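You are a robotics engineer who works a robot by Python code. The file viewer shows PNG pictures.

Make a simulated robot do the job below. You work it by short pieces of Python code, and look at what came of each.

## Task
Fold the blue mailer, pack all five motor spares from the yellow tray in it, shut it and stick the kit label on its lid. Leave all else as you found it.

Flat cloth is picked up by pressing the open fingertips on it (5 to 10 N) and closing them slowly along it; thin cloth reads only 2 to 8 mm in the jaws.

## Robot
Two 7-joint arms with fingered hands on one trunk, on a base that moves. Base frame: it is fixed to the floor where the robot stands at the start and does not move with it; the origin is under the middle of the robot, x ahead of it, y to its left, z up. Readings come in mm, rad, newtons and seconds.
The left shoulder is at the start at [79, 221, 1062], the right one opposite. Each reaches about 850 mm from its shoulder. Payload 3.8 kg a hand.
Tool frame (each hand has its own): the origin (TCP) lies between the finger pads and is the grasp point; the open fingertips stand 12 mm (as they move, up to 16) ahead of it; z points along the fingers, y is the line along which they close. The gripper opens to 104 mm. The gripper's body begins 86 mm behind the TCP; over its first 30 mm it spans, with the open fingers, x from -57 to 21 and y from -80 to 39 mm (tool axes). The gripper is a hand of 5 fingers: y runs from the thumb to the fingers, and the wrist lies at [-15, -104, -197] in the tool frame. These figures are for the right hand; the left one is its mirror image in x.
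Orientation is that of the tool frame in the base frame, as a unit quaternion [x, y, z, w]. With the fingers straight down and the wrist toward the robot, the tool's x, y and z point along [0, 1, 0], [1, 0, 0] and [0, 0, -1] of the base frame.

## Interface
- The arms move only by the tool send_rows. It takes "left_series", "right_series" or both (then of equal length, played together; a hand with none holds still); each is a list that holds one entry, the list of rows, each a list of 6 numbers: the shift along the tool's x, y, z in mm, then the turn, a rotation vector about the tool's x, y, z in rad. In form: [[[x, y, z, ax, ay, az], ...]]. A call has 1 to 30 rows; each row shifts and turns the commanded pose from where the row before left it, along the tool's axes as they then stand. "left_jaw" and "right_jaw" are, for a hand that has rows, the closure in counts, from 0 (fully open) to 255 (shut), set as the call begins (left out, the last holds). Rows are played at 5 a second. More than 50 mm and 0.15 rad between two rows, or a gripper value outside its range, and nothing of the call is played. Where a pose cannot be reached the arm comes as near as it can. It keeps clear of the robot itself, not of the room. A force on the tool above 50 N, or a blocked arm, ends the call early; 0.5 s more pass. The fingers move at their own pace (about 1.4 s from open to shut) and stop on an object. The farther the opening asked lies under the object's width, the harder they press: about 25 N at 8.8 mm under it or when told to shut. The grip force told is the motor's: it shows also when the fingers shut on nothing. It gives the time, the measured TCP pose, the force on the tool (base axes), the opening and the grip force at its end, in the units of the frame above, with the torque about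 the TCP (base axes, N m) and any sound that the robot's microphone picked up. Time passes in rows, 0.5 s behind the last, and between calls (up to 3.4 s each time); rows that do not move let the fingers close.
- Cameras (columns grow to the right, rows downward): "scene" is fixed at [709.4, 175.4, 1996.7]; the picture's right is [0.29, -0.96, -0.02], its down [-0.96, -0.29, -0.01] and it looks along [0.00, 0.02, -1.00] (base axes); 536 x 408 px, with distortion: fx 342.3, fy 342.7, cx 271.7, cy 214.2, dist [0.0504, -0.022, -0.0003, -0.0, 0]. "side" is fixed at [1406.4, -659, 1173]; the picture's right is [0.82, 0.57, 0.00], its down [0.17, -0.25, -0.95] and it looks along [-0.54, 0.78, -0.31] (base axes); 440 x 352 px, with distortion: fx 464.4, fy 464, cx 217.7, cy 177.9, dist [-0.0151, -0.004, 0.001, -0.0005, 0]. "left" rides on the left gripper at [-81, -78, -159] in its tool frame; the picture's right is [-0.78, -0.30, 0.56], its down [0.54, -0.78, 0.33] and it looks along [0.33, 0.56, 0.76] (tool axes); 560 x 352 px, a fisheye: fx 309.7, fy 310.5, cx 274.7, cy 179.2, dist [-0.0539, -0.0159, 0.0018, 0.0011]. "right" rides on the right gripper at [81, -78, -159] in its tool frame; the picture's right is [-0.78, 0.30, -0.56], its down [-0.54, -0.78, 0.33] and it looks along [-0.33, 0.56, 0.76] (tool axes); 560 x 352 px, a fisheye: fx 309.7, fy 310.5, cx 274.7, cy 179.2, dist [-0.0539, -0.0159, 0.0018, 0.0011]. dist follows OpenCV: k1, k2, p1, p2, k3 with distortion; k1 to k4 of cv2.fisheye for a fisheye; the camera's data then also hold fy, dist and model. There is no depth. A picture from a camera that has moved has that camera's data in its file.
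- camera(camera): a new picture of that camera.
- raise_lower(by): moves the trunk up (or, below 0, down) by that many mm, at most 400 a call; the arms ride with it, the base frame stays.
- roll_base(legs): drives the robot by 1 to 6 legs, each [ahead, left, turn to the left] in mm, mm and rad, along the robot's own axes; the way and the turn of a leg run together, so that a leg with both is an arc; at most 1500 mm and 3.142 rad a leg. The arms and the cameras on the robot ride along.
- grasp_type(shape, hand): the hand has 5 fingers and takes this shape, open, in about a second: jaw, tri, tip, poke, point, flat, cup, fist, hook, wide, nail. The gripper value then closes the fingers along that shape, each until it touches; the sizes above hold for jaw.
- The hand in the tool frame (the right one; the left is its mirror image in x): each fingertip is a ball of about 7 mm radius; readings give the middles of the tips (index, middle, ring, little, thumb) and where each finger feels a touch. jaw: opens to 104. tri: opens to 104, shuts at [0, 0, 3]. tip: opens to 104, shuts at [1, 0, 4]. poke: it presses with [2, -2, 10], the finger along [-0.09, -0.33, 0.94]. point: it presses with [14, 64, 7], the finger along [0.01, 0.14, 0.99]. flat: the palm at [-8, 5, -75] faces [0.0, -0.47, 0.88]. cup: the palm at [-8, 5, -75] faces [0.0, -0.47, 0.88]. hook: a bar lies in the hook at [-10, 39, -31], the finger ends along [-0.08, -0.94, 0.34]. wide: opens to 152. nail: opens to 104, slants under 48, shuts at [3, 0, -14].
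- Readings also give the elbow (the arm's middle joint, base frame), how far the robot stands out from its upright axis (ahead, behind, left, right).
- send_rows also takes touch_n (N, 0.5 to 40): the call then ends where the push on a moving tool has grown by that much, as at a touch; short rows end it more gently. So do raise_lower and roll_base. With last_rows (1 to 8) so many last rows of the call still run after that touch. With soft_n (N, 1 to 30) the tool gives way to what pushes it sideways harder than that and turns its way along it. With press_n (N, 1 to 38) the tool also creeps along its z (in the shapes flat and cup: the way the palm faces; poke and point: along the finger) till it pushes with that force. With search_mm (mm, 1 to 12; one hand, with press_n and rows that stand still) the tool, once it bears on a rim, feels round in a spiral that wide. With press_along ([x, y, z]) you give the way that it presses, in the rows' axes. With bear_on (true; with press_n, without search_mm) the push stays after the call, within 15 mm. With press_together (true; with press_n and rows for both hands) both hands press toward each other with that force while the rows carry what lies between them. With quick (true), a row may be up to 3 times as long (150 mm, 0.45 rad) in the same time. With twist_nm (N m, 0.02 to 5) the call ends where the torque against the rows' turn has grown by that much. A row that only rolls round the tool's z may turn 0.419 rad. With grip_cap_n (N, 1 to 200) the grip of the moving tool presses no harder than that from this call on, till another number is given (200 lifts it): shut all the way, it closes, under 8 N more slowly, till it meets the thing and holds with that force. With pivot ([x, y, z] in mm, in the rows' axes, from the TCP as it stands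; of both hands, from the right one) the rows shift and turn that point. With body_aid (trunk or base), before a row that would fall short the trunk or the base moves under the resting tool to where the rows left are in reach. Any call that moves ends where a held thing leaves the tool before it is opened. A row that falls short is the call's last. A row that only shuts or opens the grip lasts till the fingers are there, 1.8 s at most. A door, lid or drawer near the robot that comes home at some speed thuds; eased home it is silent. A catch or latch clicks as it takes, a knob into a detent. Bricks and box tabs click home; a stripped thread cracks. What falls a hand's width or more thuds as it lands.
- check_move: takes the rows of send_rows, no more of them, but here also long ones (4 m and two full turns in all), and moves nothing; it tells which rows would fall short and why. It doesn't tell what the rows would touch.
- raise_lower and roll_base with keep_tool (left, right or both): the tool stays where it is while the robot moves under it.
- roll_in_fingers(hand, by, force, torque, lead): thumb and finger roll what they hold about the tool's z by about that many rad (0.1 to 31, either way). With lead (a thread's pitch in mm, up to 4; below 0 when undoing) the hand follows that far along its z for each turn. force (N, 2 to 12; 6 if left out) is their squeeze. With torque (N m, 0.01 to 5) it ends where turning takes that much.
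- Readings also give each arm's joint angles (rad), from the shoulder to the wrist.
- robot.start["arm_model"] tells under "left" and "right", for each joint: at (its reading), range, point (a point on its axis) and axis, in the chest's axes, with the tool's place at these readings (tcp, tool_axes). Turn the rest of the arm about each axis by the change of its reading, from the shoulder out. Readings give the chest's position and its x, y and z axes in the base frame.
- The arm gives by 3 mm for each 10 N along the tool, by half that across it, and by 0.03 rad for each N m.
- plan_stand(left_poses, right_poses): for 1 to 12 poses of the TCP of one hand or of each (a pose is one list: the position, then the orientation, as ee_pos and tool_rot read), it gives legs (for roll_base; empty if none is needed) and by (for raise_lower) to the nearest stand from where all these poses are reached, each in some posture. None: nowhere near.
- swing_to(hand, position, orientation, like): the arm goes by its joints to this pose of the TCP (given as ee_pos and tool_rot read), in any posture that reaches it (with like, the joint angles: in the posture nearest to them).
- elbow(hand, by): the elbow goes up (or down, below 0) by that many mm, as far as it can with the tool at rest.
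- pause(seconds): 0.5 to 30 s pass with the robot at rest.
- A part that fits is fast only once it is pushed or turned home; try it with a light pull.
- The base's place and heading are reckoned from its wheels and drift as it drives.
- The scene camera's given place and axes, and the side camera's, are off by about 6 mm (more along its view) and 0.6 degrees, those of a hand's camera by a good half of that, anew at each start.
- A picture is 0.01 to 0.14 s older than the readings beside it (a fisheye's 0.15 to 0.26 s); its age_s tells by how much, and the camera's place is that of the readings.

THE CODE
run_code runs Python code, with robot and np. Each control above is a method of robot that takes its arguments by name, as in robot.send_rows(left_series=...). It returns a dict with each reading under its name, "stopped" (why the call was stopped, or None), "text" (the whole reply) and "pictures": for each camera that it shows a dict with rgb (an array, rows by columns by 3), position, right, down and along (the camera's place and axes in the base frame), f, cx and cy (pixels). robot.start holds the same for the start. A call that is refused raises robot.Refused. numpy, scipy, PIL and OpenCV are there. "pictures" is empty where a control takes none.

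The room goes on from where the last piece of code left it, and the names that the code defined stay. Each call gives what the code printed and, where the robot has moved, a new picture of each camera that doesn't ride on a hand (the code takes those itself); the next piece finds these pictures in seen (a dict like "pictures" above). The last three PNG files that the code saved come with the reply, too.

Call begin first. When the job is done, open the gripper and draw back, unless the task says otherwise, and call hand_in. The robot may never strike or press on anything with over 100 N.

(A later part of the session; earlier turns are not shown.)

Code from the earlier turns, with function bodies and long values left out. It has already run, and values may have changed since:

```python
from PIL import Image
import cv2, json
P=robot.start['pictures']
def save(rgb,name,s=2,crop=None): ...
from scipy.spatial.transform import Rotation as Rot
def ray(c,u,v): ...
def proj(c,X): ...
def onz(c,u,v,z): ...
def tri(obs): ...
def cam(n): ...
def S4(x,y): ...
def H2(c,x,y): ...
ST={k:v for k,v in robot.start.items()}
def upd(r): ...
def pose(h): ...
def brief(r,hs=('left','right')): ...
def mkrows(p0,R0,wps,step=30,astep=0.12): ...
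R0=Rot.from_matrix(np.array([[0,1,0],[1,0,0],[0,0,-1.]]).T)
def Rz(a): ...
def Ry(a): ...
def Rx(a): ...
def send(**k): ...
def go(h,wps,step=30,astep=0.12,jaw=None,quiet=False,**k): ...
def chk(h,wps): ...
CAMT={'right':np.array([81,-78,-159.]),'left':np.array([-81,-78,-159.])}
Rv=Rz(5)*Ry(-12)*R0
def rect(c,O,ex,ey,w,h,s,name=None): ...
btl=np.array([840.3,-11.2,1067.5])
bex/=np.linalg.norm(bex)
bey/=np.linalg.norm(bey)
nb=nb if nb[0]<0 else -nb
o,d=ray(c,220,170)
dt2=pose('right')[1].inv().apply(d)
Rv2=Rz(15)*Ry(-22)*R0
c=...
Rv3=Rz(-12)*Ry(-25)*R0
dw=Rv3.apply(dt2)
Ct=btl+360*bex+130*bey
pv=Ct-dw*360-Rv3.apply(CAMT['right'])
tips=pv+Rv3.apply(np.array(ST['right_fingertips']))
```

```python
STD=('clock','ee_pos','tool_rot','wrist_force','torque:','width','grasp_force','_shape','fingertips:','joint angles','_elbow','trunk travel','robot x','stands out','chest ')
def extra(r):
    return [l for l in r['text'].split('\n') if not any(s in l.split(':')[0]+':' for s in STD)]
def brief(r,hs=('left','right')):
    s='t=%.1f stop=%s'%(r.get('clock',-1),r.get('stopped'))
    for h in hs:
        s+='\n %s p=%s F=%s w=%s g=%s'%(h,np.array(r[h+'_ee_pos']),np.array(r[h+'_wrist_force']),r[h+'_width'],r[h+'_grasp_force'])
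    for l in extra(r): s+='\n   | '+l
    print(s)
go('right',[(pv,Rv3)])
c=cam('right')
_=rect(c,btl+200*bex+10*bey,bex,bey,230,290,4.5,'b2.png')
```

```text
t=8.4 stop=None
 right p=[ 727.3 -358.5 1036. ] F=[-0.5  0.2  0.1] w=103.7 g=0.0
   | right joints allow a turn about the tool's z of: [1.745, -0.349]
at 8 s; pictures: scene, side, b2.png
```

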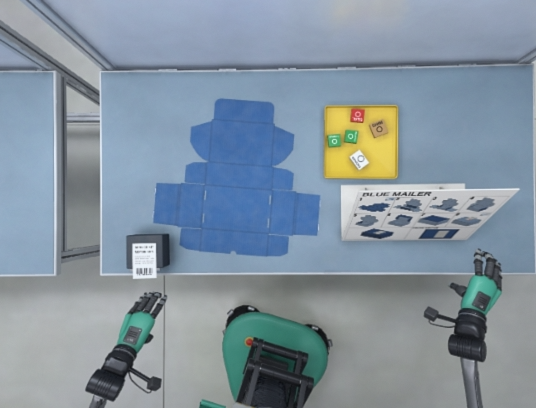

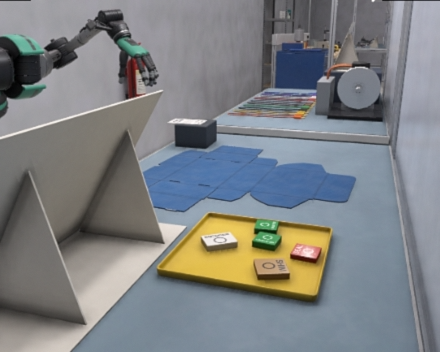

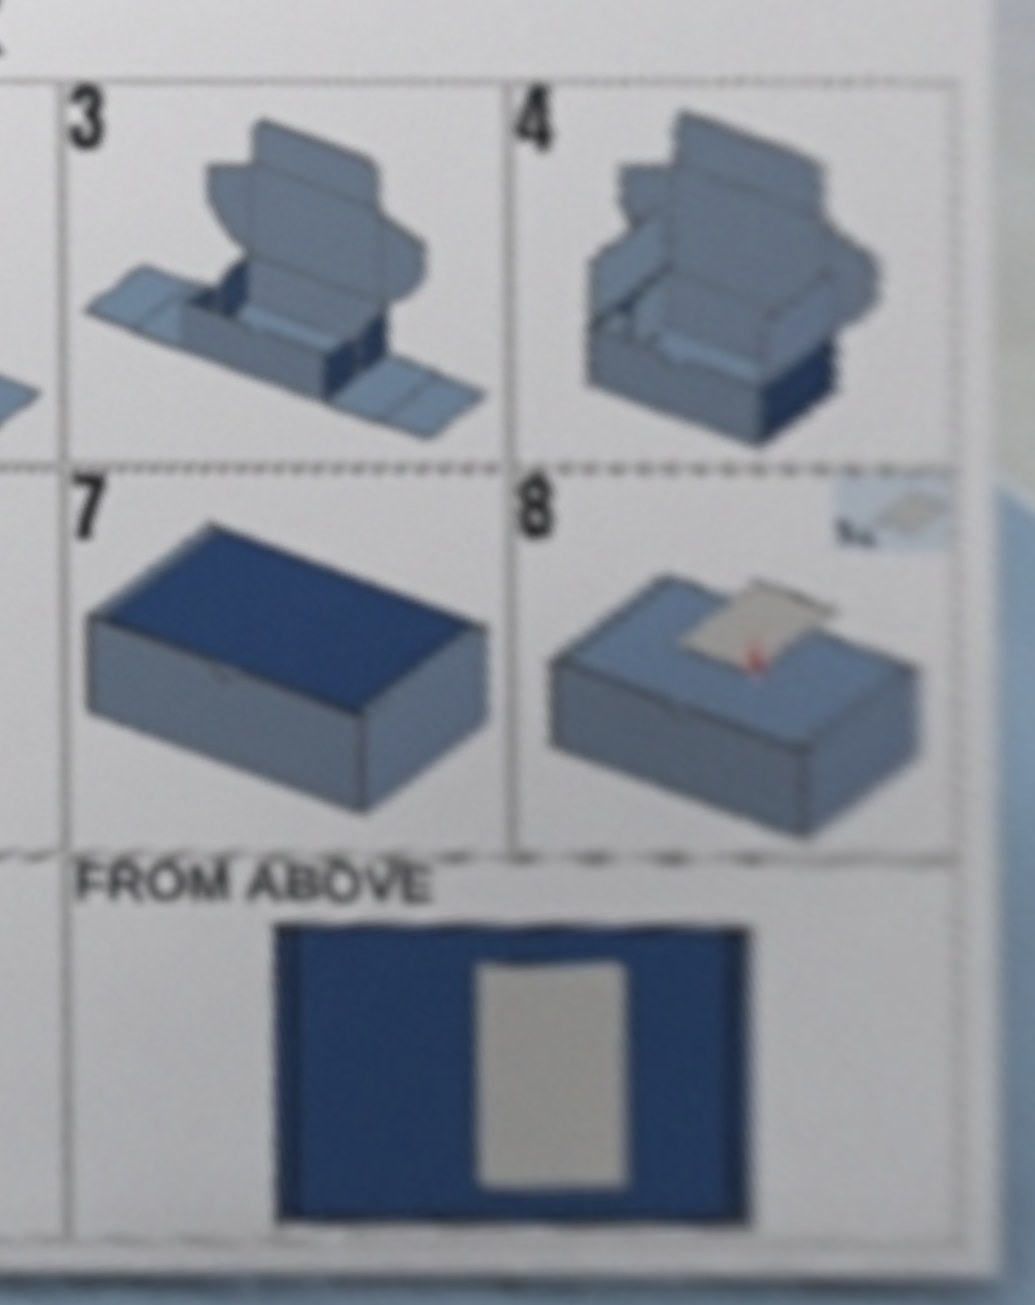

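```python
from scipy.optimize import least_squares
AM=robot.start['arm_model']
def fk_chest(h,q):
    m=AM[h];pts=np.array(m['point'],float);ax=np.array(m['axis'],float);ax/=np.linalg.norm(ax,axis=1)[:,None]
    R=np.eye(3);t=np.zeros(3);J=[]
    for i in range(7):
        J.append(R@pts[i]+t)
        Ri=Rot.from_rotvec(ax[i]*(q[i]-m['at'][i])).as_matrix()
        t=t+R@(pts[i]-Ri@pts[i]);R=R@Ri
    return R@np.array(m['tcp'])+t,R@np.array(m['tool_axes']).T,np.array(J)
def chest(): return np.array(ST['chest position'],float),np.array(ST['chest axes'],float).T
def fk(h,q,ch=None):
    cp,cA=ch or chest();p,R,J=fk_chest(h,q)
    return cp+cA@p,Rot.from_matrix(cA@R),cp+J@cA.T
def ik(h,p,R,q0,ch=None,w=0.5):
    rg=np.array(AM[h]['range']);q0=np.clip(np.array(q0,float),rg[:,0]+.06,rg[:,1]-.06)
    def f(q):
        pp,RR,J=fk(h,q,ch);return np.r_[pp-p,300*(RR*R.inv()).as_rotvec(),w*(q-q0)]
    s=least_squares(f,q0,bounds=(rg[:,0]+.05,rg[:,1]-.05),max_nfev=60)
    return s.x,np.linalg.norm(s.fun[:6])
for h in('left','right'):
    print(fk(h,ST[h+'_joint angles'])[0],ST[h+'_ee_pos'])
    p,R,J=fk_chest(h,np.zeros(7));print(h,'zero',p,'\n',J,'\n',R*10)
go('right',[([520,-300,1040],R0)])
print(ST['right_joint angles'])
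```

```text
[ 343.8  428.8 1011.2] [344.7, 430.2, 1009.7]
left zero [   4.5  206.2 -840.2] 
 [[  39.7  151.9    0.2]
 [  39.7  221.     0.2]
 [  39.8  221.1  -87.4]
 [  69.4  221.1 -291.8]
 [  39.8  221.1 -396.7]
 [  39.8  221.2 -619.8]
 [  39.8  221.2 -674.8]] 
 [[-0.  8. -6.]
 [10.  0.  0.]
 [ 0. -6. -8.]]
[ 726.9 -359.1 1038. ] [727.3, -358.5, 1036.0]
right zero [   4.5 -206.2 -840.2] 
 [[  39.7 -152.2    0.2]
 [  39.7 -221.2    0.2]
 [  39.7 -221.2  -87.4]
 [  69.3 -221.1 -291.8]
 [  39.7 -221.1 -396.7]
 [  39.7 -221.2 -619.8]
 [  39.8 -221.2 -674.8]] 
 [[ 0.  8. -6.]
 [10. -0.  0.]
 [-0. -6. -8.]]
t=10.4 stop=None
 right p=[ 520.1 -297.  1041.4] F=[-0.3  0.1 -0.2] w=103.7 g=0.0
   | right joints allow a turn about the tool's z of: [2.269, -0.349]
[2.332, 1.306, -1.621, 1.983, -1.672, 1.428, -2.457]
at 10 s; pictures: scene, side
```

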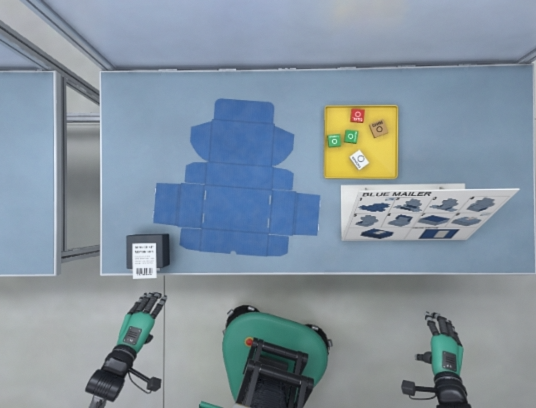

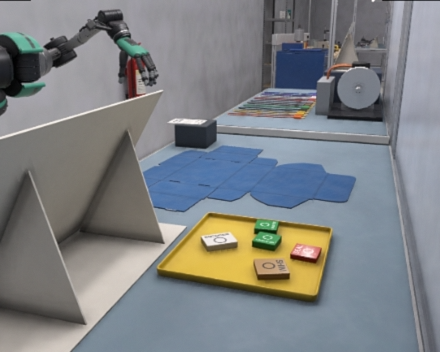

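```python
np.set_printoptions(precision=2,suppress=True,linewidth=170)
ql=np.array(ST['left_joint angles']);print(fk_chest('left',ql)[0],fk_chest('right',ql)[0])
rng=np.random.default_rng(0)
def margin(h,q):
    rg=np.array(AM[h]['range']);return np.minimum(q-rg[:,0],rg[:,1]-q).min()
def allik(h,p,R,ch=None,n=14):
    rg=np.array(AM[h]['range']);out=[]
    for i in range(n):
        q,e=ik(h,np.array(p,float),R,rng.uniform(rg[:,0],rg[:,1]),ch,w=0.01)
        if e<1: out.append(q)
    out.sort(key=lambda q:-margin(h,q));return out
for q in allik('right',[480,-220,1000],R0)[:8]: print(q,margin('right',q).round(2),fk('right',q)[2][3])
print()
for q in allik('left',[480,220,1000],R0)[:8]: print(q,margin('left',q).round(2),fk('left',q)[2][3])
```

```text
[310.87 429.82  10.86] [ 310.93 -430.21   10.81]
[-0.11  2.03  0.7   2.24 -1.59  1.15 -2.12] 0.27 [ 150.09 -475.   1194.27]
[ 1.59  1.18 -0.88  2.24 -1.89  1.65 -2.2 ] 0.27 [ 212.12 -482.64 1054.41]
[ 0.17  2.29  0.35  2.24 -1.4   0.88 -2.15] 0.27 [ 121.28 -433.6  1263.22]
[ 2.32  1.26 -1.66  2.24  1.4  -1.42  0.99] 0.27 [ 182.79 -490.39 1119.26]
[ 0.23  2.43  0.26  2.24  1.85 -0.75  0.96] 0.13 [ 109.99 -405.53 1291.41]
[ 0.26  2.52  0.21  2.24 -1.22  0.67 -2.22] 0.05 [ 104.46 -387.24 1305.8 ]
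[ 1.16  0.87 -0.37  2.24  1.01 -1.96  0.79] 0.05 [ 252.64 -437.25  968.22]

[-0.05  2.05  0.64  2.24 -1.57  1.12 -2.12] 0.27 [ 146.19  471.38 1202.98]
[-0.43  1.92  1.06  2.24  1.47 -1.3   1.01] 0.27 [ 167.77  486.71 1153.13]
[ 1.3   1.03 -0.55  2.24  1.13 -1.81  0.87] 0.19 [ 234.01  463.66 1007.16]
at 10 s; pictures: none, as the robot has not moved
```

```python
def swing(h,p,R,like=None):
    a=dict(hand=h,position=[float(x) for x in p],orientation=[float(x) for x in R.as_quat()])
    if like is not None:a['like']=[float(x) for x in like]
    r=upd(robot.swing_to(**a));brief(r,(h,));print(ST[h+'_joint angles']);return r
go('right',[([430,-300,1080],R0)])
q,e=ik('right',np.array([430,-300,1080.]),R0,[2.0,1.4,-1.3,2.2,1.5,-1.4,0.8]);print(q,e)
try: swing('right',[430,-300,1080],R0,q)
except robot.Refused as ex: print(ex)
```

```text
t=11.6 stop=None
 right p=[ 428.8 -298.7 1079.3] F=[-0.8  0.4 -0.3] w=103.7 g=0.0
   | right joints allow a turn about the tool's z of: [1.222, -0.349]
[ 2.14  1.46 -1.18  2.19  1.59 -1.66  0.72] 0.0003713779340185105
t=17.8 stop=None
 right p=[ 429.9 -300.  1079. ] F=[ 0.3  0.1 -0.5] w=103.7 g=0.1
[2.068, 1.454, -1.103, 2.187, 1.581, -1.667, 0.724]
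at 18 s; pictures: scene, side
```

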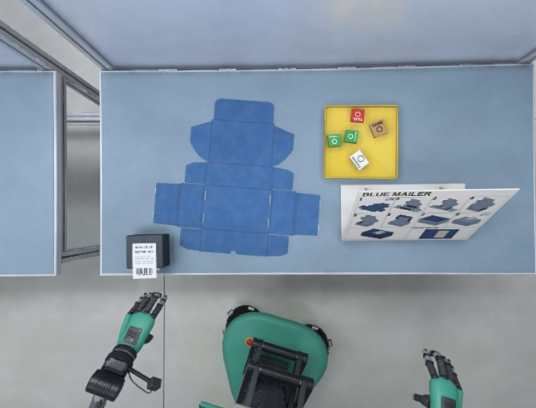

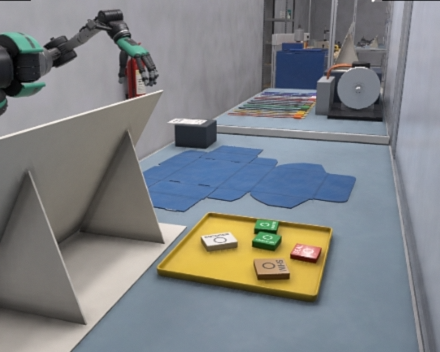

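```python
go('left',[([430,300,1080],R0)])
r=upd(robot.raise_lower(by=60));brief(r);print(ST['chest position'],ST['chest axes'])
r=upd(robot.roll_base(legs=[[110,198,0],[0,0,0.213]]));brief(r);print(ST['robot x, y, heading'],ST['stands out'])
```

```text
t=19.5 stop=None
 left p=[ 429.9  301.3 1083. ] F=[ 0.3 -0.3  0.4] w=103.8 g=0.0
   | left joints allow a turn about the tool's z of: [1.92, -0.524]
t=20.9 stop=None
 left p=[ 430.4  298.9 1140.2] F=[-0.2  0.4 -0.3] w=103.8 g=0.1
 right p=[ 429.6 -300.3 1138.1] F=[ 0.4 -0.6  0. ] w=103.7 g=0.1
[15.2, -0.6, 1138.8] [[0.9876, 0.0, -0.1572], [0.0, 1.0, 0.0], [0.1572, 0.0, 0.9876]]
t=23.6 stop=None
 left p=[ 466.6  580.  1141.4] F=[0.9 0.3 0.6] w=103.8 g=0.0
 right p=[ 595.4   -6.1 1140. ] F=[ 0.3 -0.1  1.2] w=103.7 g=0.1
[111.3, 195.9, 0.213] [507.0, 392.0, 570.0, 574.0]
at 24 s; pictures: scene, side
```

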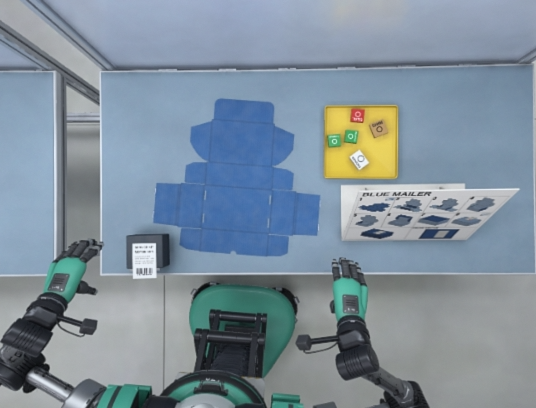

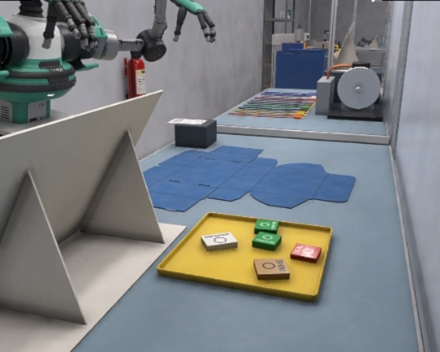

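```python
WO=np.array([695.,326.,811.]);WY=12.2
def W(p): return WO+Rz(WY).apply(np.array(p,float))
def iW(p): return Rz(-WY).apply(np.array(p,float)-WO)
def TR(yaw=0,pitch=0,roll=0):
    # yaw left about vertical; pitch>0 fingers tip forward(up); roll about the hand's forward axis
    return Rz(WY+yaw)*Ry(-pitch)*Rx(roll)*R0
def go2(lw,rw,step=30,astep=0.12,ljaw=None,rjaw=None,quiet=False,**k):
    # equal-length waypoint lists
    pl,Rl=pose('left');pr,Rr=pose('right');L=[];Rr_=[]
    for (a,Ra),(b,Rb) in zip(lw,rw):
        Ra=Rl if Ra is None else Ra;Rb=Rr if Rb is None else Rb
        n=max(len(mkrows(pl,Rl,[(a,Ra)],step,astep)),len(mkrows(pr,Rr,[(b,Rb)],step,astep)))
        def seg(p,R,p1,R1):
            rv=(R.inv()*R1).as_rotvec()
            return mkrows(p,R,[(p+(np.array(p1)-p)*i/n,R*Rot.from_rotvec(rv*i/n)) for i in range(1,n+1)],1e9,1e9)
        L+=seg(pl,Rl,a,Ra);Rr_+=seg(pr,Rr,b,Rb);pl,Rl,pr,Rr=np.array(a,float),Ra,np.array(b,float),Rb
    for i in range(0,len(L),30):
        a=dict(left_series=[L[i:i+30]],right_series=[Rr_[i:i+30]])
        if ljaw is not None:a['left_jaw']=int(ljaw)
        if rjaw is not None:a['right_jaw']=int(rjaw)
        r=send(**a,**k)
        if r['stopped']:break
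    if not quiet:brief(r)
    return r
def brief(r,hs=('left','right')):
    s='t=%.1f stop=%s'%(r.get('clock',-1),r.get('stopped'))
    for h in hs:
        s+='\n %s W=%s F=%s w=%s g=%s'%(h,iW(r[h+'_ee_pos']).round(1),Rz(-WY).apply(np.array(r[h+'_wrist_force'])).round(1),r[h+'_width'],r[h+'_grasp_force'])
    for l in extra(r):
        if 'allow a turn' not in l: s+='\n   | '+l
    print(s)
from PIL import ImageDraw
def top(c,x0,x1,y0,y1,z=0,s=2.5,name=None,grid=50):
    # top view in W: up = +x, left = +y
    im=rect(c,W([x1,y1,z]),Rz(WY).apply([0,-1,0]),Rz(WY).apply([-1,0,0]),y1-y0,x1-x0,s)
    I=Image.fromarray(im);d=ImageDraw.Draw(I)
    if grid:
        for x in range(int(np.ceil(x0/grid)*grid),int(x1)+1,grid):
            for y in range(int(np.ceil(y0/grid)*grid),int(y1)+1,grid):
                u,v=(y1-y)*s,(x1-x)*s;d.line([u-3,v,u+3,v],fill=(255,255,0));d.line([u,v-3,u,v+3],fill=(255,255,0))
            d.text((2,(x1-x)*s-5),str(x),fill=(255,60,60))
        for y in range(int(np.ceil(y0/grid)*grid),int(y1)+1,grid): d.text(((y1-y)*s-8,2),str(y),fill=(255,60,60))
    if name:I.save(name)
    return I
go2([(W([-60,150,170]),TR(-45))],[(W([-60,-150,170]),TR(45))])
cL=cam('left');cR=cam('right');cS=cam('scene')
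top(cL,-220,400,-320,320,2,2,'a.png');top(cR,-220,400,-320,320,2,2,'b.png');top(P['scene'],-220,400,-320,320,2,2,'c.png');
```

```text
t=26.0 stop=None
 left W=[-60.8 151.1 168. ] F=[-1.3 -0.  -0.3] w=103.8 g=0.0
 right W=[ -59.5 -149.1  170.8] F=[ 0.2 -0.4  1.1] w=103.7 g=0.0
at 26 s; pictures: scene, side, a.png, b.png, c.png
```

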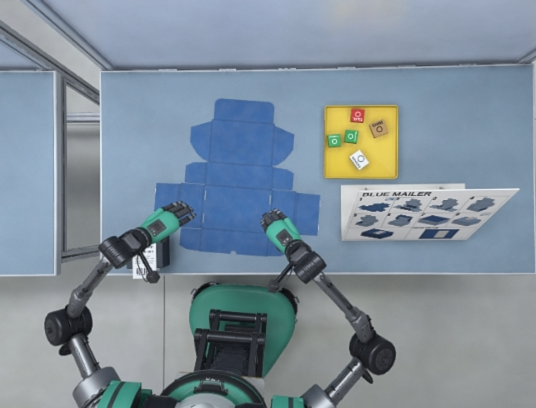

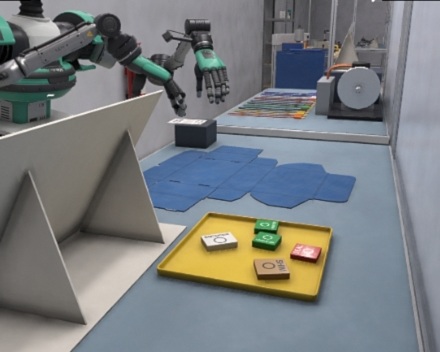

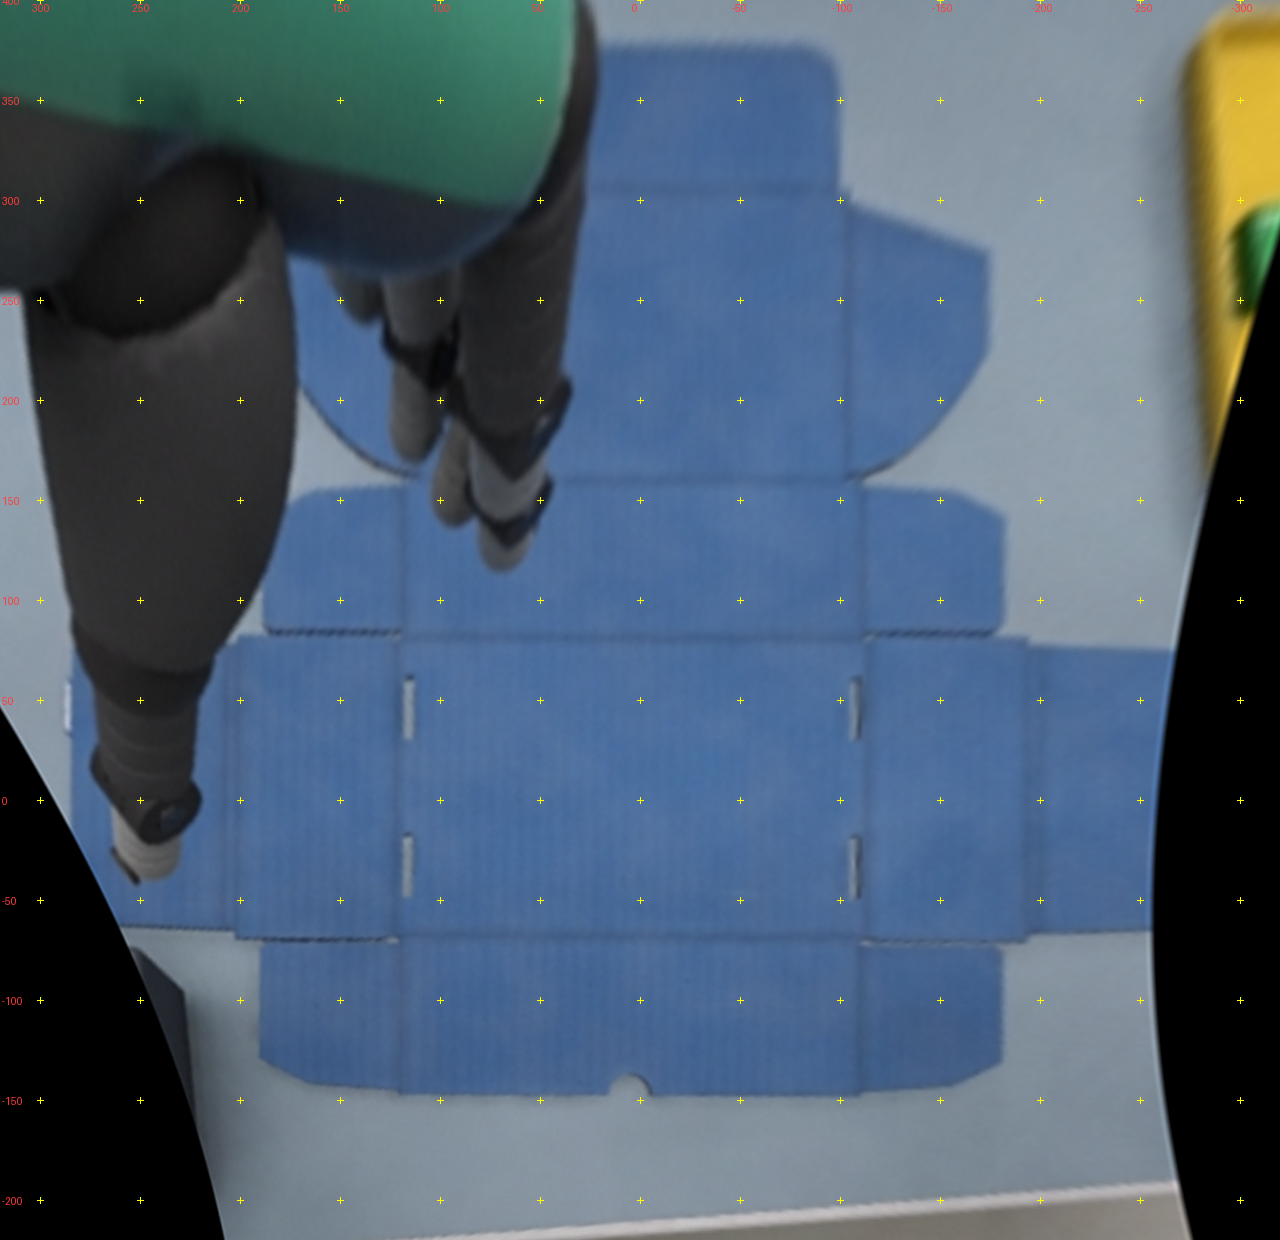

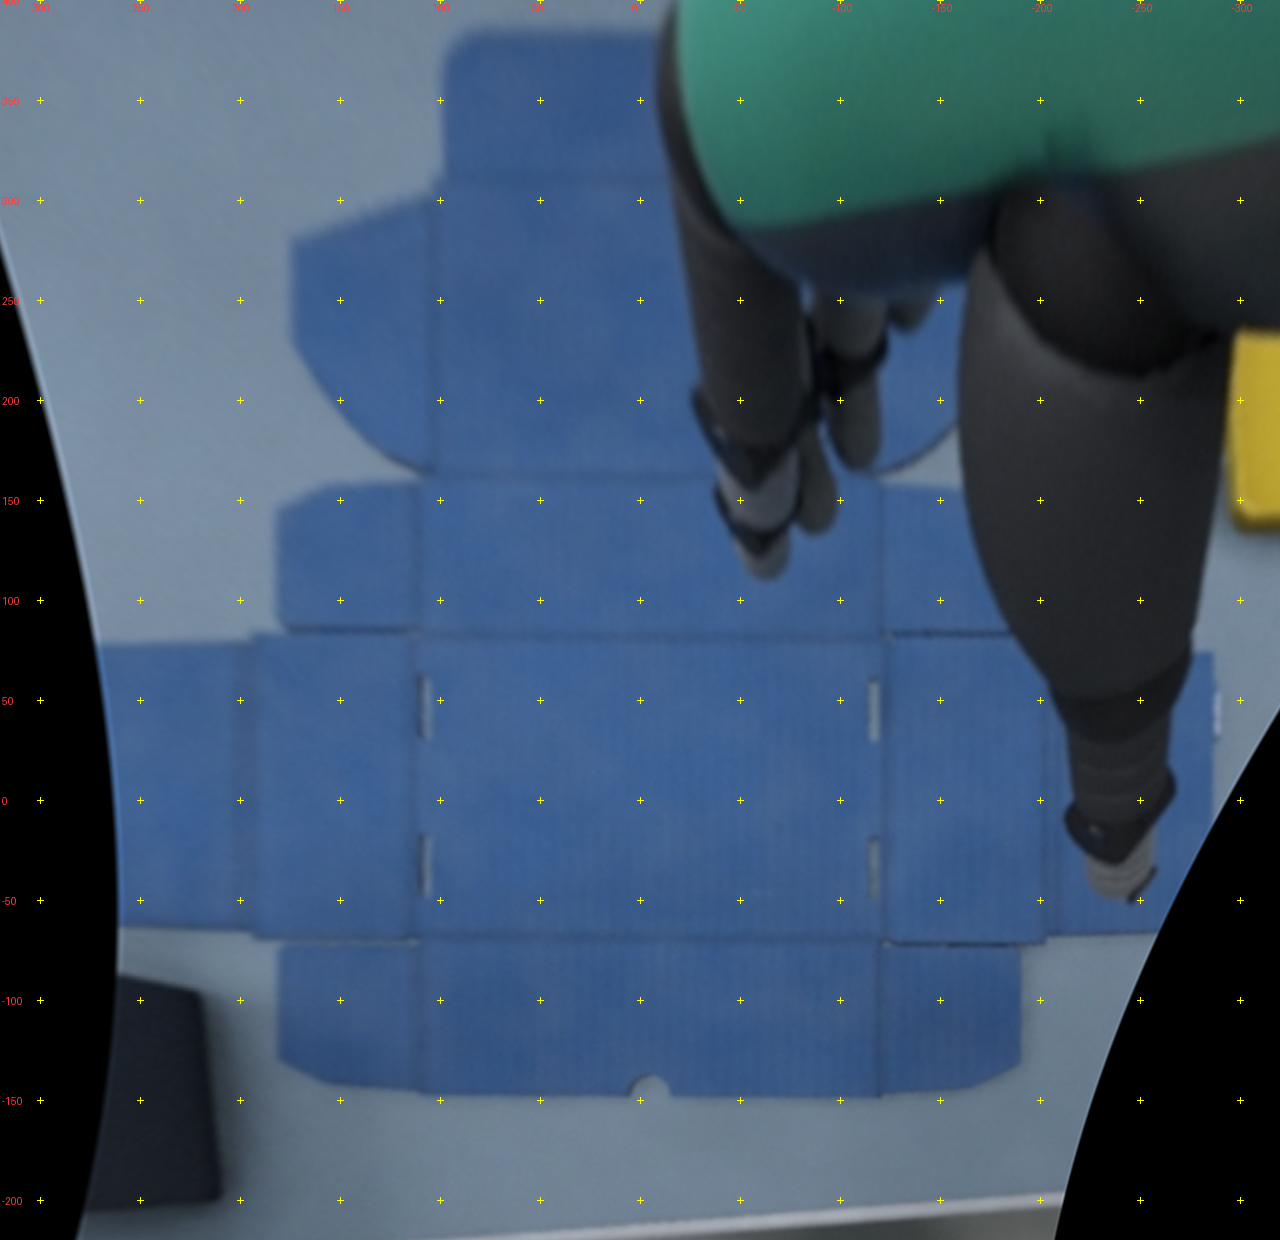

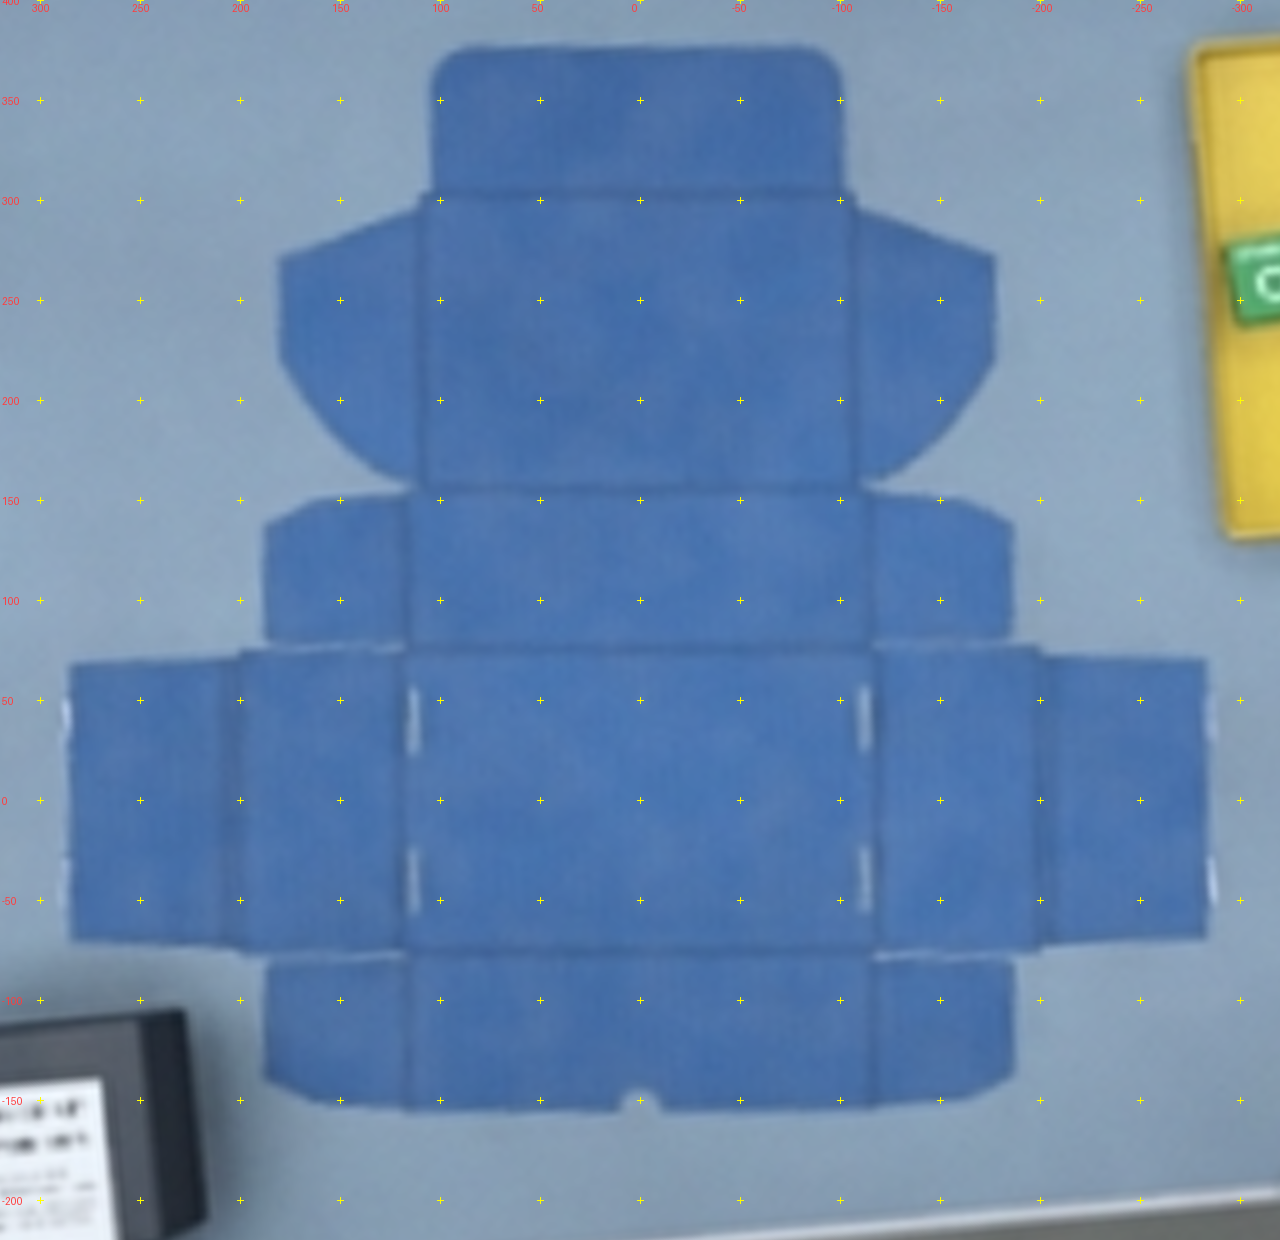

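```python
def shape(h,s):
    r=upd(robot.grasp_type(shape=s,hand=h));return r
def jaw(h,v,n=1,**k):
    return send(**{h+'_series':[[[0]*6]*n],h+'_jaw':int(v)},**k)
for s in ['poke','point','flat','cup','hook','fist','wide','tip','nail']:
    r=shape('right',s);print(s,r['right_width'],r['right_fingertips'],extra(r))
ims=[]
for v in (0,140,180,220,255):
    r=jaw('right',v);print(v,r['right_width'],r['right_fingertips'])
    ims.append(np.asarray(cam('right')['rgb'])[90:352,180:460])
save(np.hstack(ims),'a.png',1.4)
save(cam('left')['rgb'],'b.png',2)
```

```text
poke 0.0 [[2.3, 6.6, 5.1], [-9.1, -2.8, -44.4], [-24.7, -6.2, -50.9], [-38.3, -7.8, -56.4], [10.2, -0.4, -36.4]] []
point 0.0 [[14.2, 63.4, -0.1], [-9.5, -7.1, -54.8], [-25.0, -9.8, -56.6], [-37.2, -9.5, -60.3], [18.8, 33.5, -25.7]] []
flat 96.1 [[11.2, 92.7, -20.6], [-11.4, 100.0, -13.0], [-32.1, 93.0, -19.3], [-54.3, 70.0, -29.2], [41.2, 57.1, -47.7]] []
cup 58.8 [[18.0, 98.1, -26.7], [-10.4, 109.0, -23.8], [-37.2, 99.6, -25.9], [-63.1, 74.6, -36.6], [51.2, 43.5, -34.7]] []
hook 40.2 [[8.5, 34.4, -15.6], [-9.6, 39.0, -9.0], [-29.8, 33.8, -13.5], [-46.7, 25.3, -29.5], [48.9, 49.6, -42.3]] []
fist 0.2 [[5.4, -6.2, -57.2], [-8.9, -7.7, -52.4], [-25.5, -10.4, -60.0], [-37.5, -10.1, -60.6], [20.1, 20.6, -20.0]] []
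wide 127.6 [[6.2, 78.7, -13.2], [-11.7, 79.0, -12.8], [-27.6, 76.2, -12.9], [-46.6, 71.2, -29.9], [3.4, -80.7, -11.8]] []
tip 98.0 [[0.8, 58.9, 1.9], [-8.9, -3.0, -44.1], [-25.7, -7.0, -51.0], [-36.7, -8.0, -55.7], [4.0, -60.3, 0.6]] []
nail 98.7 [[0.8, 58.9, 1.9], [-8.8, -4.3, -46.1], [-24.9, -7.5, -55.2], [-37.0, -8.3, -62.1], [0.4, -59.9, 2.0]] []
0 98.7 [[0.8, 58.9, 1.9], [-8.8, -4.3, -46.1], [-24.9, -7.5, -55.2], [-37.0, -8.3, -62.1], [0.4, -59.9, 2.0]]
140 47.4 [[1.6, 28.8, -13.1], [-8.8, -4.3, -46.1], [-24.9, -7.5, -55.2], [-36.2, -7.7, -62.4], [1.9, -31.8, -15.1]]
180 30.4 [[1.7, 22.1, -14.2], [-8.8, -4.3, -46.1], [-24.9, -7.5, -55.2], [-36.2, -7.7, -62.4], [1.8, -23.6, -14.9]]
220 14.7 [[3.3, 13.8, -14.1], [-9.1, -4.0, -48.0], [-24.9, -7.5, -55.2], [-36.2, -7.7, -62.4], [2.4, -15.5, -15.4]]
255 0.1 [[3.9, 3.9, -12.9], [-9.1, -4.0, -48.0], [-25.5, -7.6, -56.1], [-36.2, -7.7, -62.4], [1.9, -8.7, -14.4]]
at 43 s; pictures: scene, side, a.png, b.png
```

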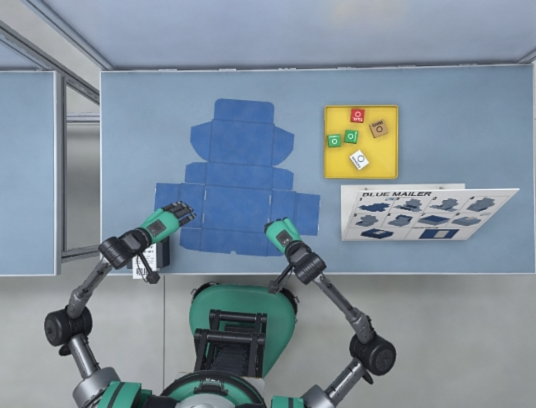

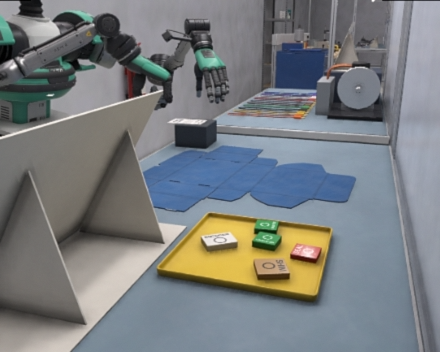

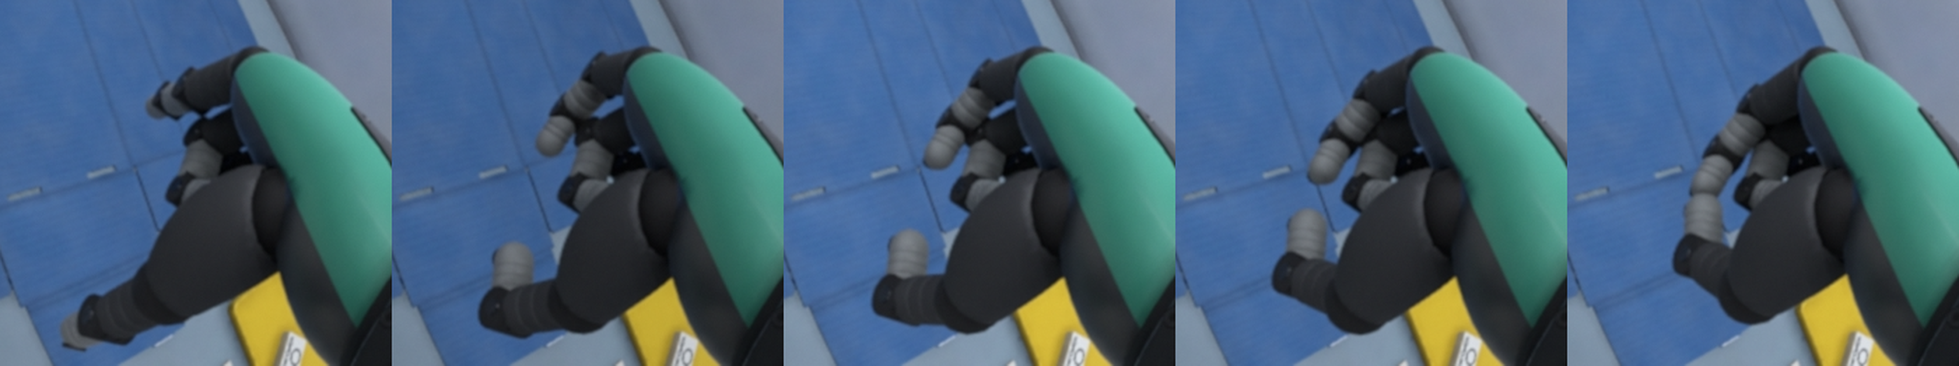

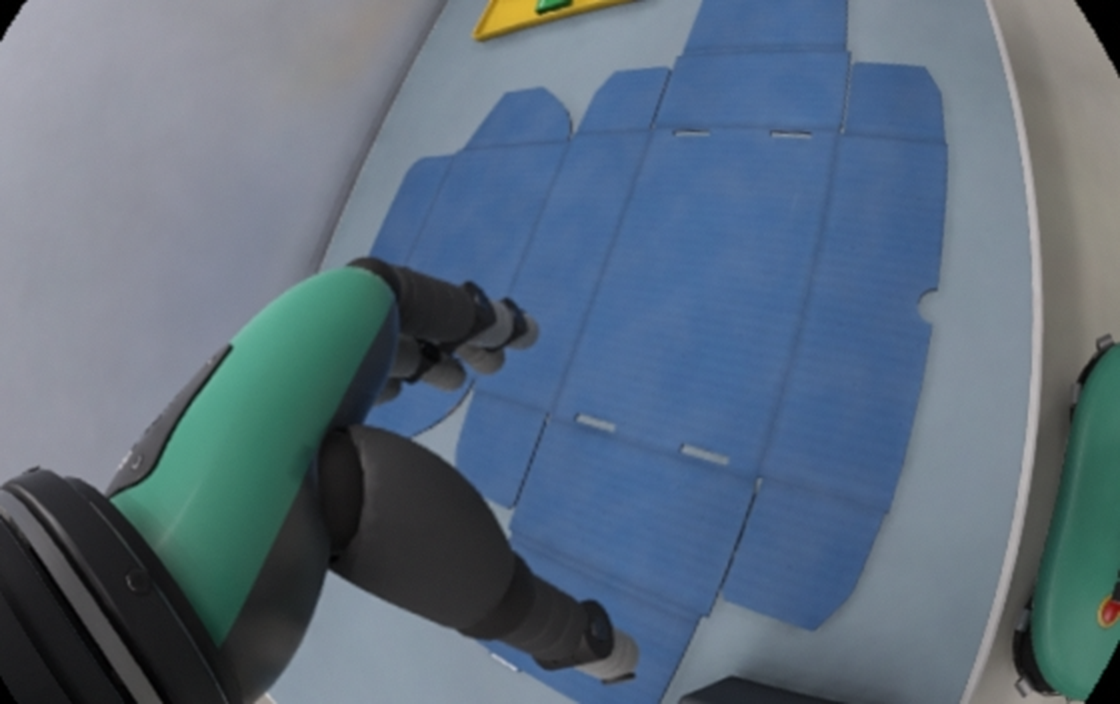

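```python
def tipsW(h):
    p,R=pose(h);return np.array([iW(p+R.apply(t)) for t in ST[h+'_fingertips']])
shape('left','poke');jaw('right',140)
go('left',[(W([10,60,40]),TR(-45))])
r=go('left',[(W([10,60,-5]),TR(-45))],step=3,touch_n=2)
print(tipsW('left')[0]);print(r['text'])
```

```text
t=48.0 stop=None
 left W=[ 9.2 59.8 40.2] F=[-0.2 -0.7  0.4] w=0.0 g=0.0
t=51.5 stop=stopped in row 15 (left hand): the force on the tool changed by as much as was asked; the commanded pose now lies on the row's line, as far along as the tool got
 left W=[11.7 59.8  2.6] F=[-0.1 -0.7  1.3] w=0.0 g=0.1
   | left_touch: [[-5.2, 3.5, 10.3], -, -, -, -]
   | stopped in row 15 (left hand): the force on the tool changed by as much as was asked; the commanded pose now lies on the row's line, as far along as the tool got
[10.72 58.92 -0.2 ]
clock: 51.5
left_ee_pos: [693.8, 386.9, 813.6]
left_tool_rot: [0.877, 0.48, 0.002, 0.001]
left_wrist_force: [0.1, -0.7, 1.3]
left_torque: [-0.03, 0.01, 0.01]
left_width: 0.0
left_grasp_force: 0.1
left_shape: poke
left_fingertips: [[-1.3, -0.1, 2.8], [9.0, -4.5, -46.2], [25.8, -7.0, -54.8], [36.6, -8.5, -61.5], [-5.6, -2.8, -41.3]]
left_touch: [[-5.2, 3.5, 10.3], -, -, -, -]
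left_joint angles: [1.044, 0.473, -0.902, 1.412, 0.993, -1.087, -0.122]
left_elbow: [309.5, 580.2, 978.8]
right_ee_pos: [668.5, 167.7, 981.5]
right_tool_rot: [0.283, 0.959, -0.002, 0.0]
right_wrist_force: [-0.7, -0.2, 0.6]
right_torque: [-0.01, 0.0, 0.01]
right_width: 46.4
right_grasp_force: 0.1
right_shape: nail
right_fingertips: [[0.6, 31.0, -13.8], [-7.2, -2.8, -47.1], [-24.2, -6.9, -55.4], [-37.2, -7.7, -62.3], [1.0, -31.4, -14.6]]
right_joint angles: [1.215, 0.857, -0.798, 1.848, 1.312, -1.358, 0.024]
right_elbow: [440.4, -170.9, 1048.3]
left joints allow a turn about the tool's z of: [1.047, -2.443]
trunk travel left (down, up): [-212.0, 245.0]
robot x, y, heading: [111.3, 195.9, 0.211]
stands out: [670.0, 392.0, 413.0, 508.0]
chest position: [125.2, 198.7, 1139.7]
chest axes: [[0.9651, 0.2094, -0.157], [-0.212, 0.9773, 0.0001], [0.1534, 0.0332, 0.9876]]
stopped in row 15 (left hand): the force on the tool changed by as much as was asked; the commanded pose now lies on the row's line, as far along as the tool got
at 52 s; pictures: scene, side
```

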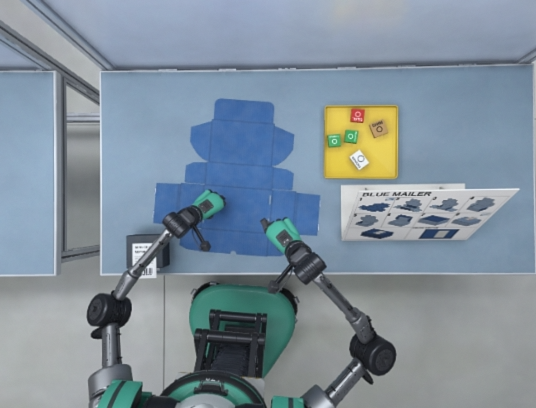

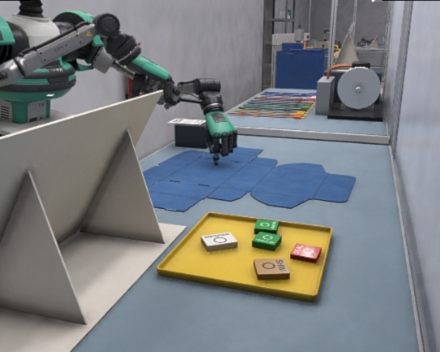

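```python
WO=np.array([695.,326.,801.])
a=top(cL,-170,170,-210,210,2.5,3,'a.png');b=top(cR,-170,170,-210,210,2.5,3,'b.png')
```

```text
at 52 s; pictures: a.png, b.png
```

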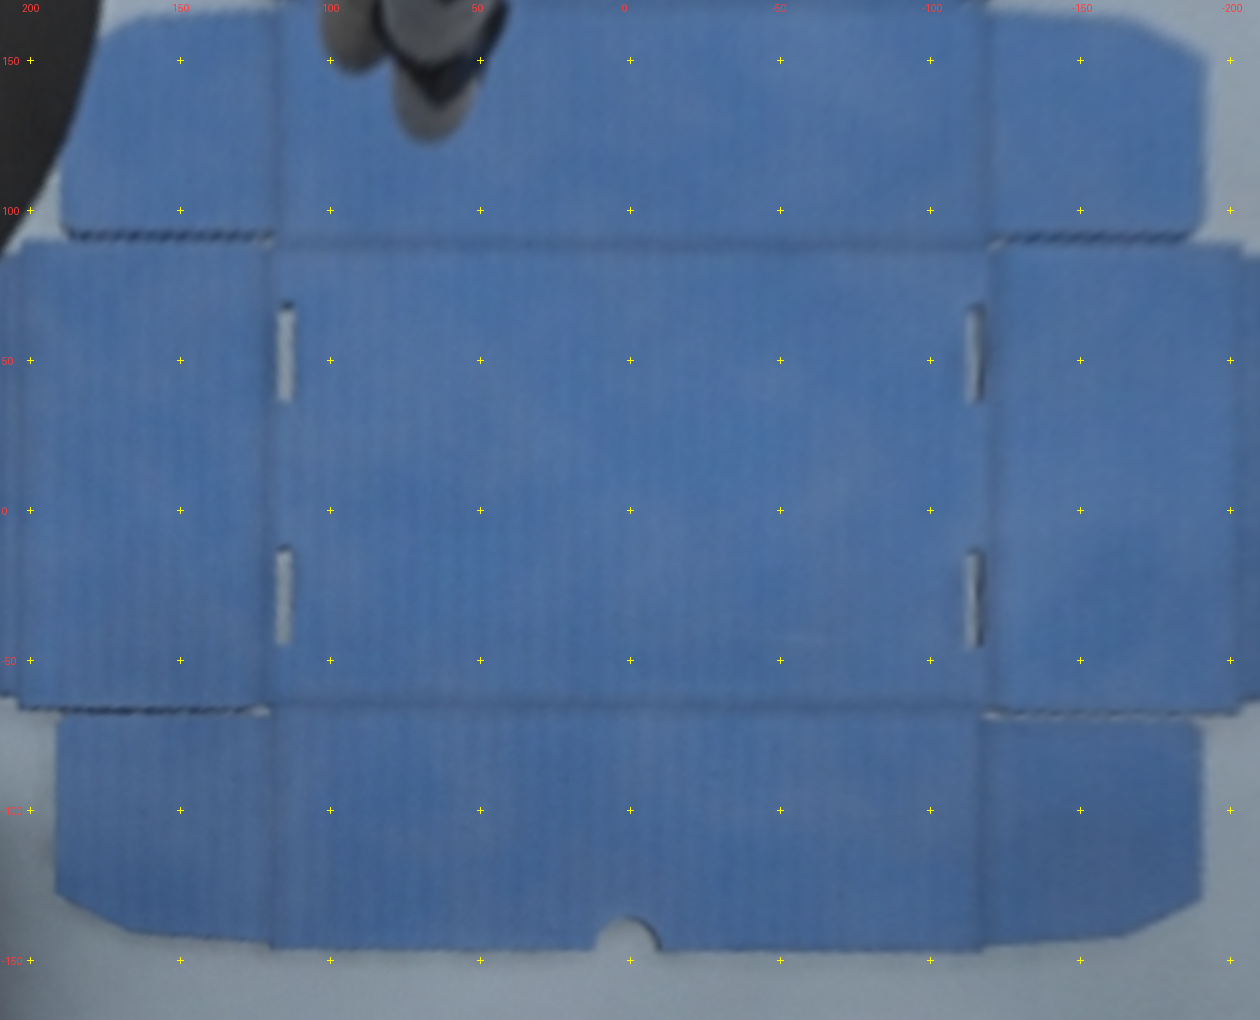

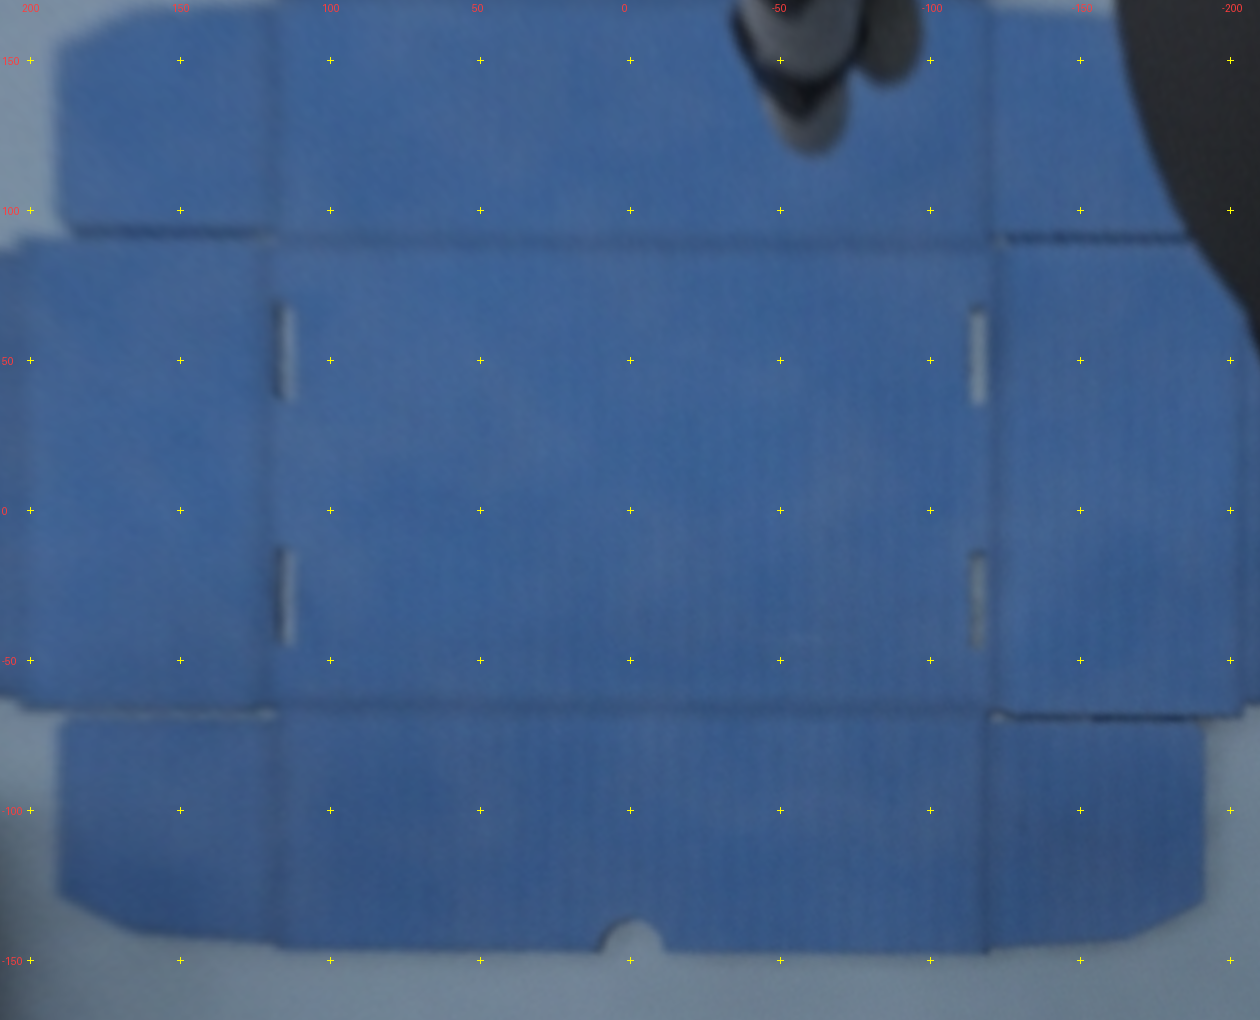

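```python
WO=W([12,0,0]);WY=11.95
def hold(h,n=6,rows=5):
    r=send(**{h+'_series':[[[0]*6]*rows]},press_n=n,bear_on=True);brief(r,(h,));return r
go('left',[(W([0,60,30]),TR(-45)),(W([50,50,30]),TR(-50)),(W([50,50,16]),TR(-50))])
go('left',[(W([50,50,5]),TR(-50))],step=3,touch_n=2)
hold('left',8)
def tcp_for(h,i,target,R,tip=None):
    t=np.array(ST[h+'_fingertips'][i] if tip is None else tip,float);return W(target)-R.apply(t)
Rr=TR(0,4)
go('right',[(tcp_for('right',4,[-175,-60,120],Rr),Rr),(tcp_for('right',4,[-175,-60,20],Rr),Rr)])
r=go('right',[(tcp_for('right',4,[-175,-60,0],Rr),Rr)],step=2,touch_n=2)
print(tipsW('right'))
save(cam('right')['rgb'],'a.png',2);save(cam('left')['rgb'],'b.png',2)
```

```text
t=52.8 stop=None
 left W=[49.5 48.9 17. ] F=[-0.2 -0.8  0.3] w=0.0 g=0.1
t=54.0 stop=stopped in row 3 (left hand): the force on the tool changed by as much as was asked; the commanded pose now lies on the row's line, as far along as the tool got
 left W=[49.8 51.2 14.2] F=[-0.7  0.6  1.2] w=0.0 g=0.1
   | left_touch: [[-5.9, 5.3, 11.5], -, -, -, -]
   | stopped in row 3 (left hand): the force on the tool changed by as much as was asked; the commanded pose now lies on the row's line, as far along as the tool got
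t=55.5 stop=None
 left W=[47.2 50.4 12.5] F=[ 0.7 -1.5  8.1] w=0.0 g=0.1
   | left_mean force: [1.2, -0.29, 5.37]
   | left_still pressing with: 8
   | left_touch: [[-5.5, 2.2, 9.7], -, -, -, -]
   | right_mean force: [-0.18, -0.2, 0.11]
t=58.2 stop=None
 right W=[-142.3  -60.2    6.7] F=[ 0.2  0.4 -0.4] w=46.4 g=0.0
   | left_still pressing with: 8
   | left_touch: [[-5.1, 2.8, 11.1], -, -, -, -]
t=60.5 stop=stopped in row 9 (right hand): the force on the tool changed by as much as was asked; the commanded pose now lies on the row's line, as far along as the tool got
 right W=[-142.3  -61.7   -5.4] F=[ 0.7 -0.6  0.4] w=46.9 g=0.1
   | left_still pressing with: 8
   | left_touch: [[-4.8, 4.5, 11.5], -, -, -, -]
   | stopped in row 9 (right hand): the force on the tool changed by as much as was asked; the commanded pose now lies on the row's line, as far along as the tool got
[[-112.31  -61.18   10.49]
 [-148.31  -68.97   41.39]
 [-153.    -85.97   49.36]
 [-154.29  -98.98   56.17]
 [-174.61  -60.68    7.02]]
at 60 s; pictures: scene, side, a.png, b.png
```

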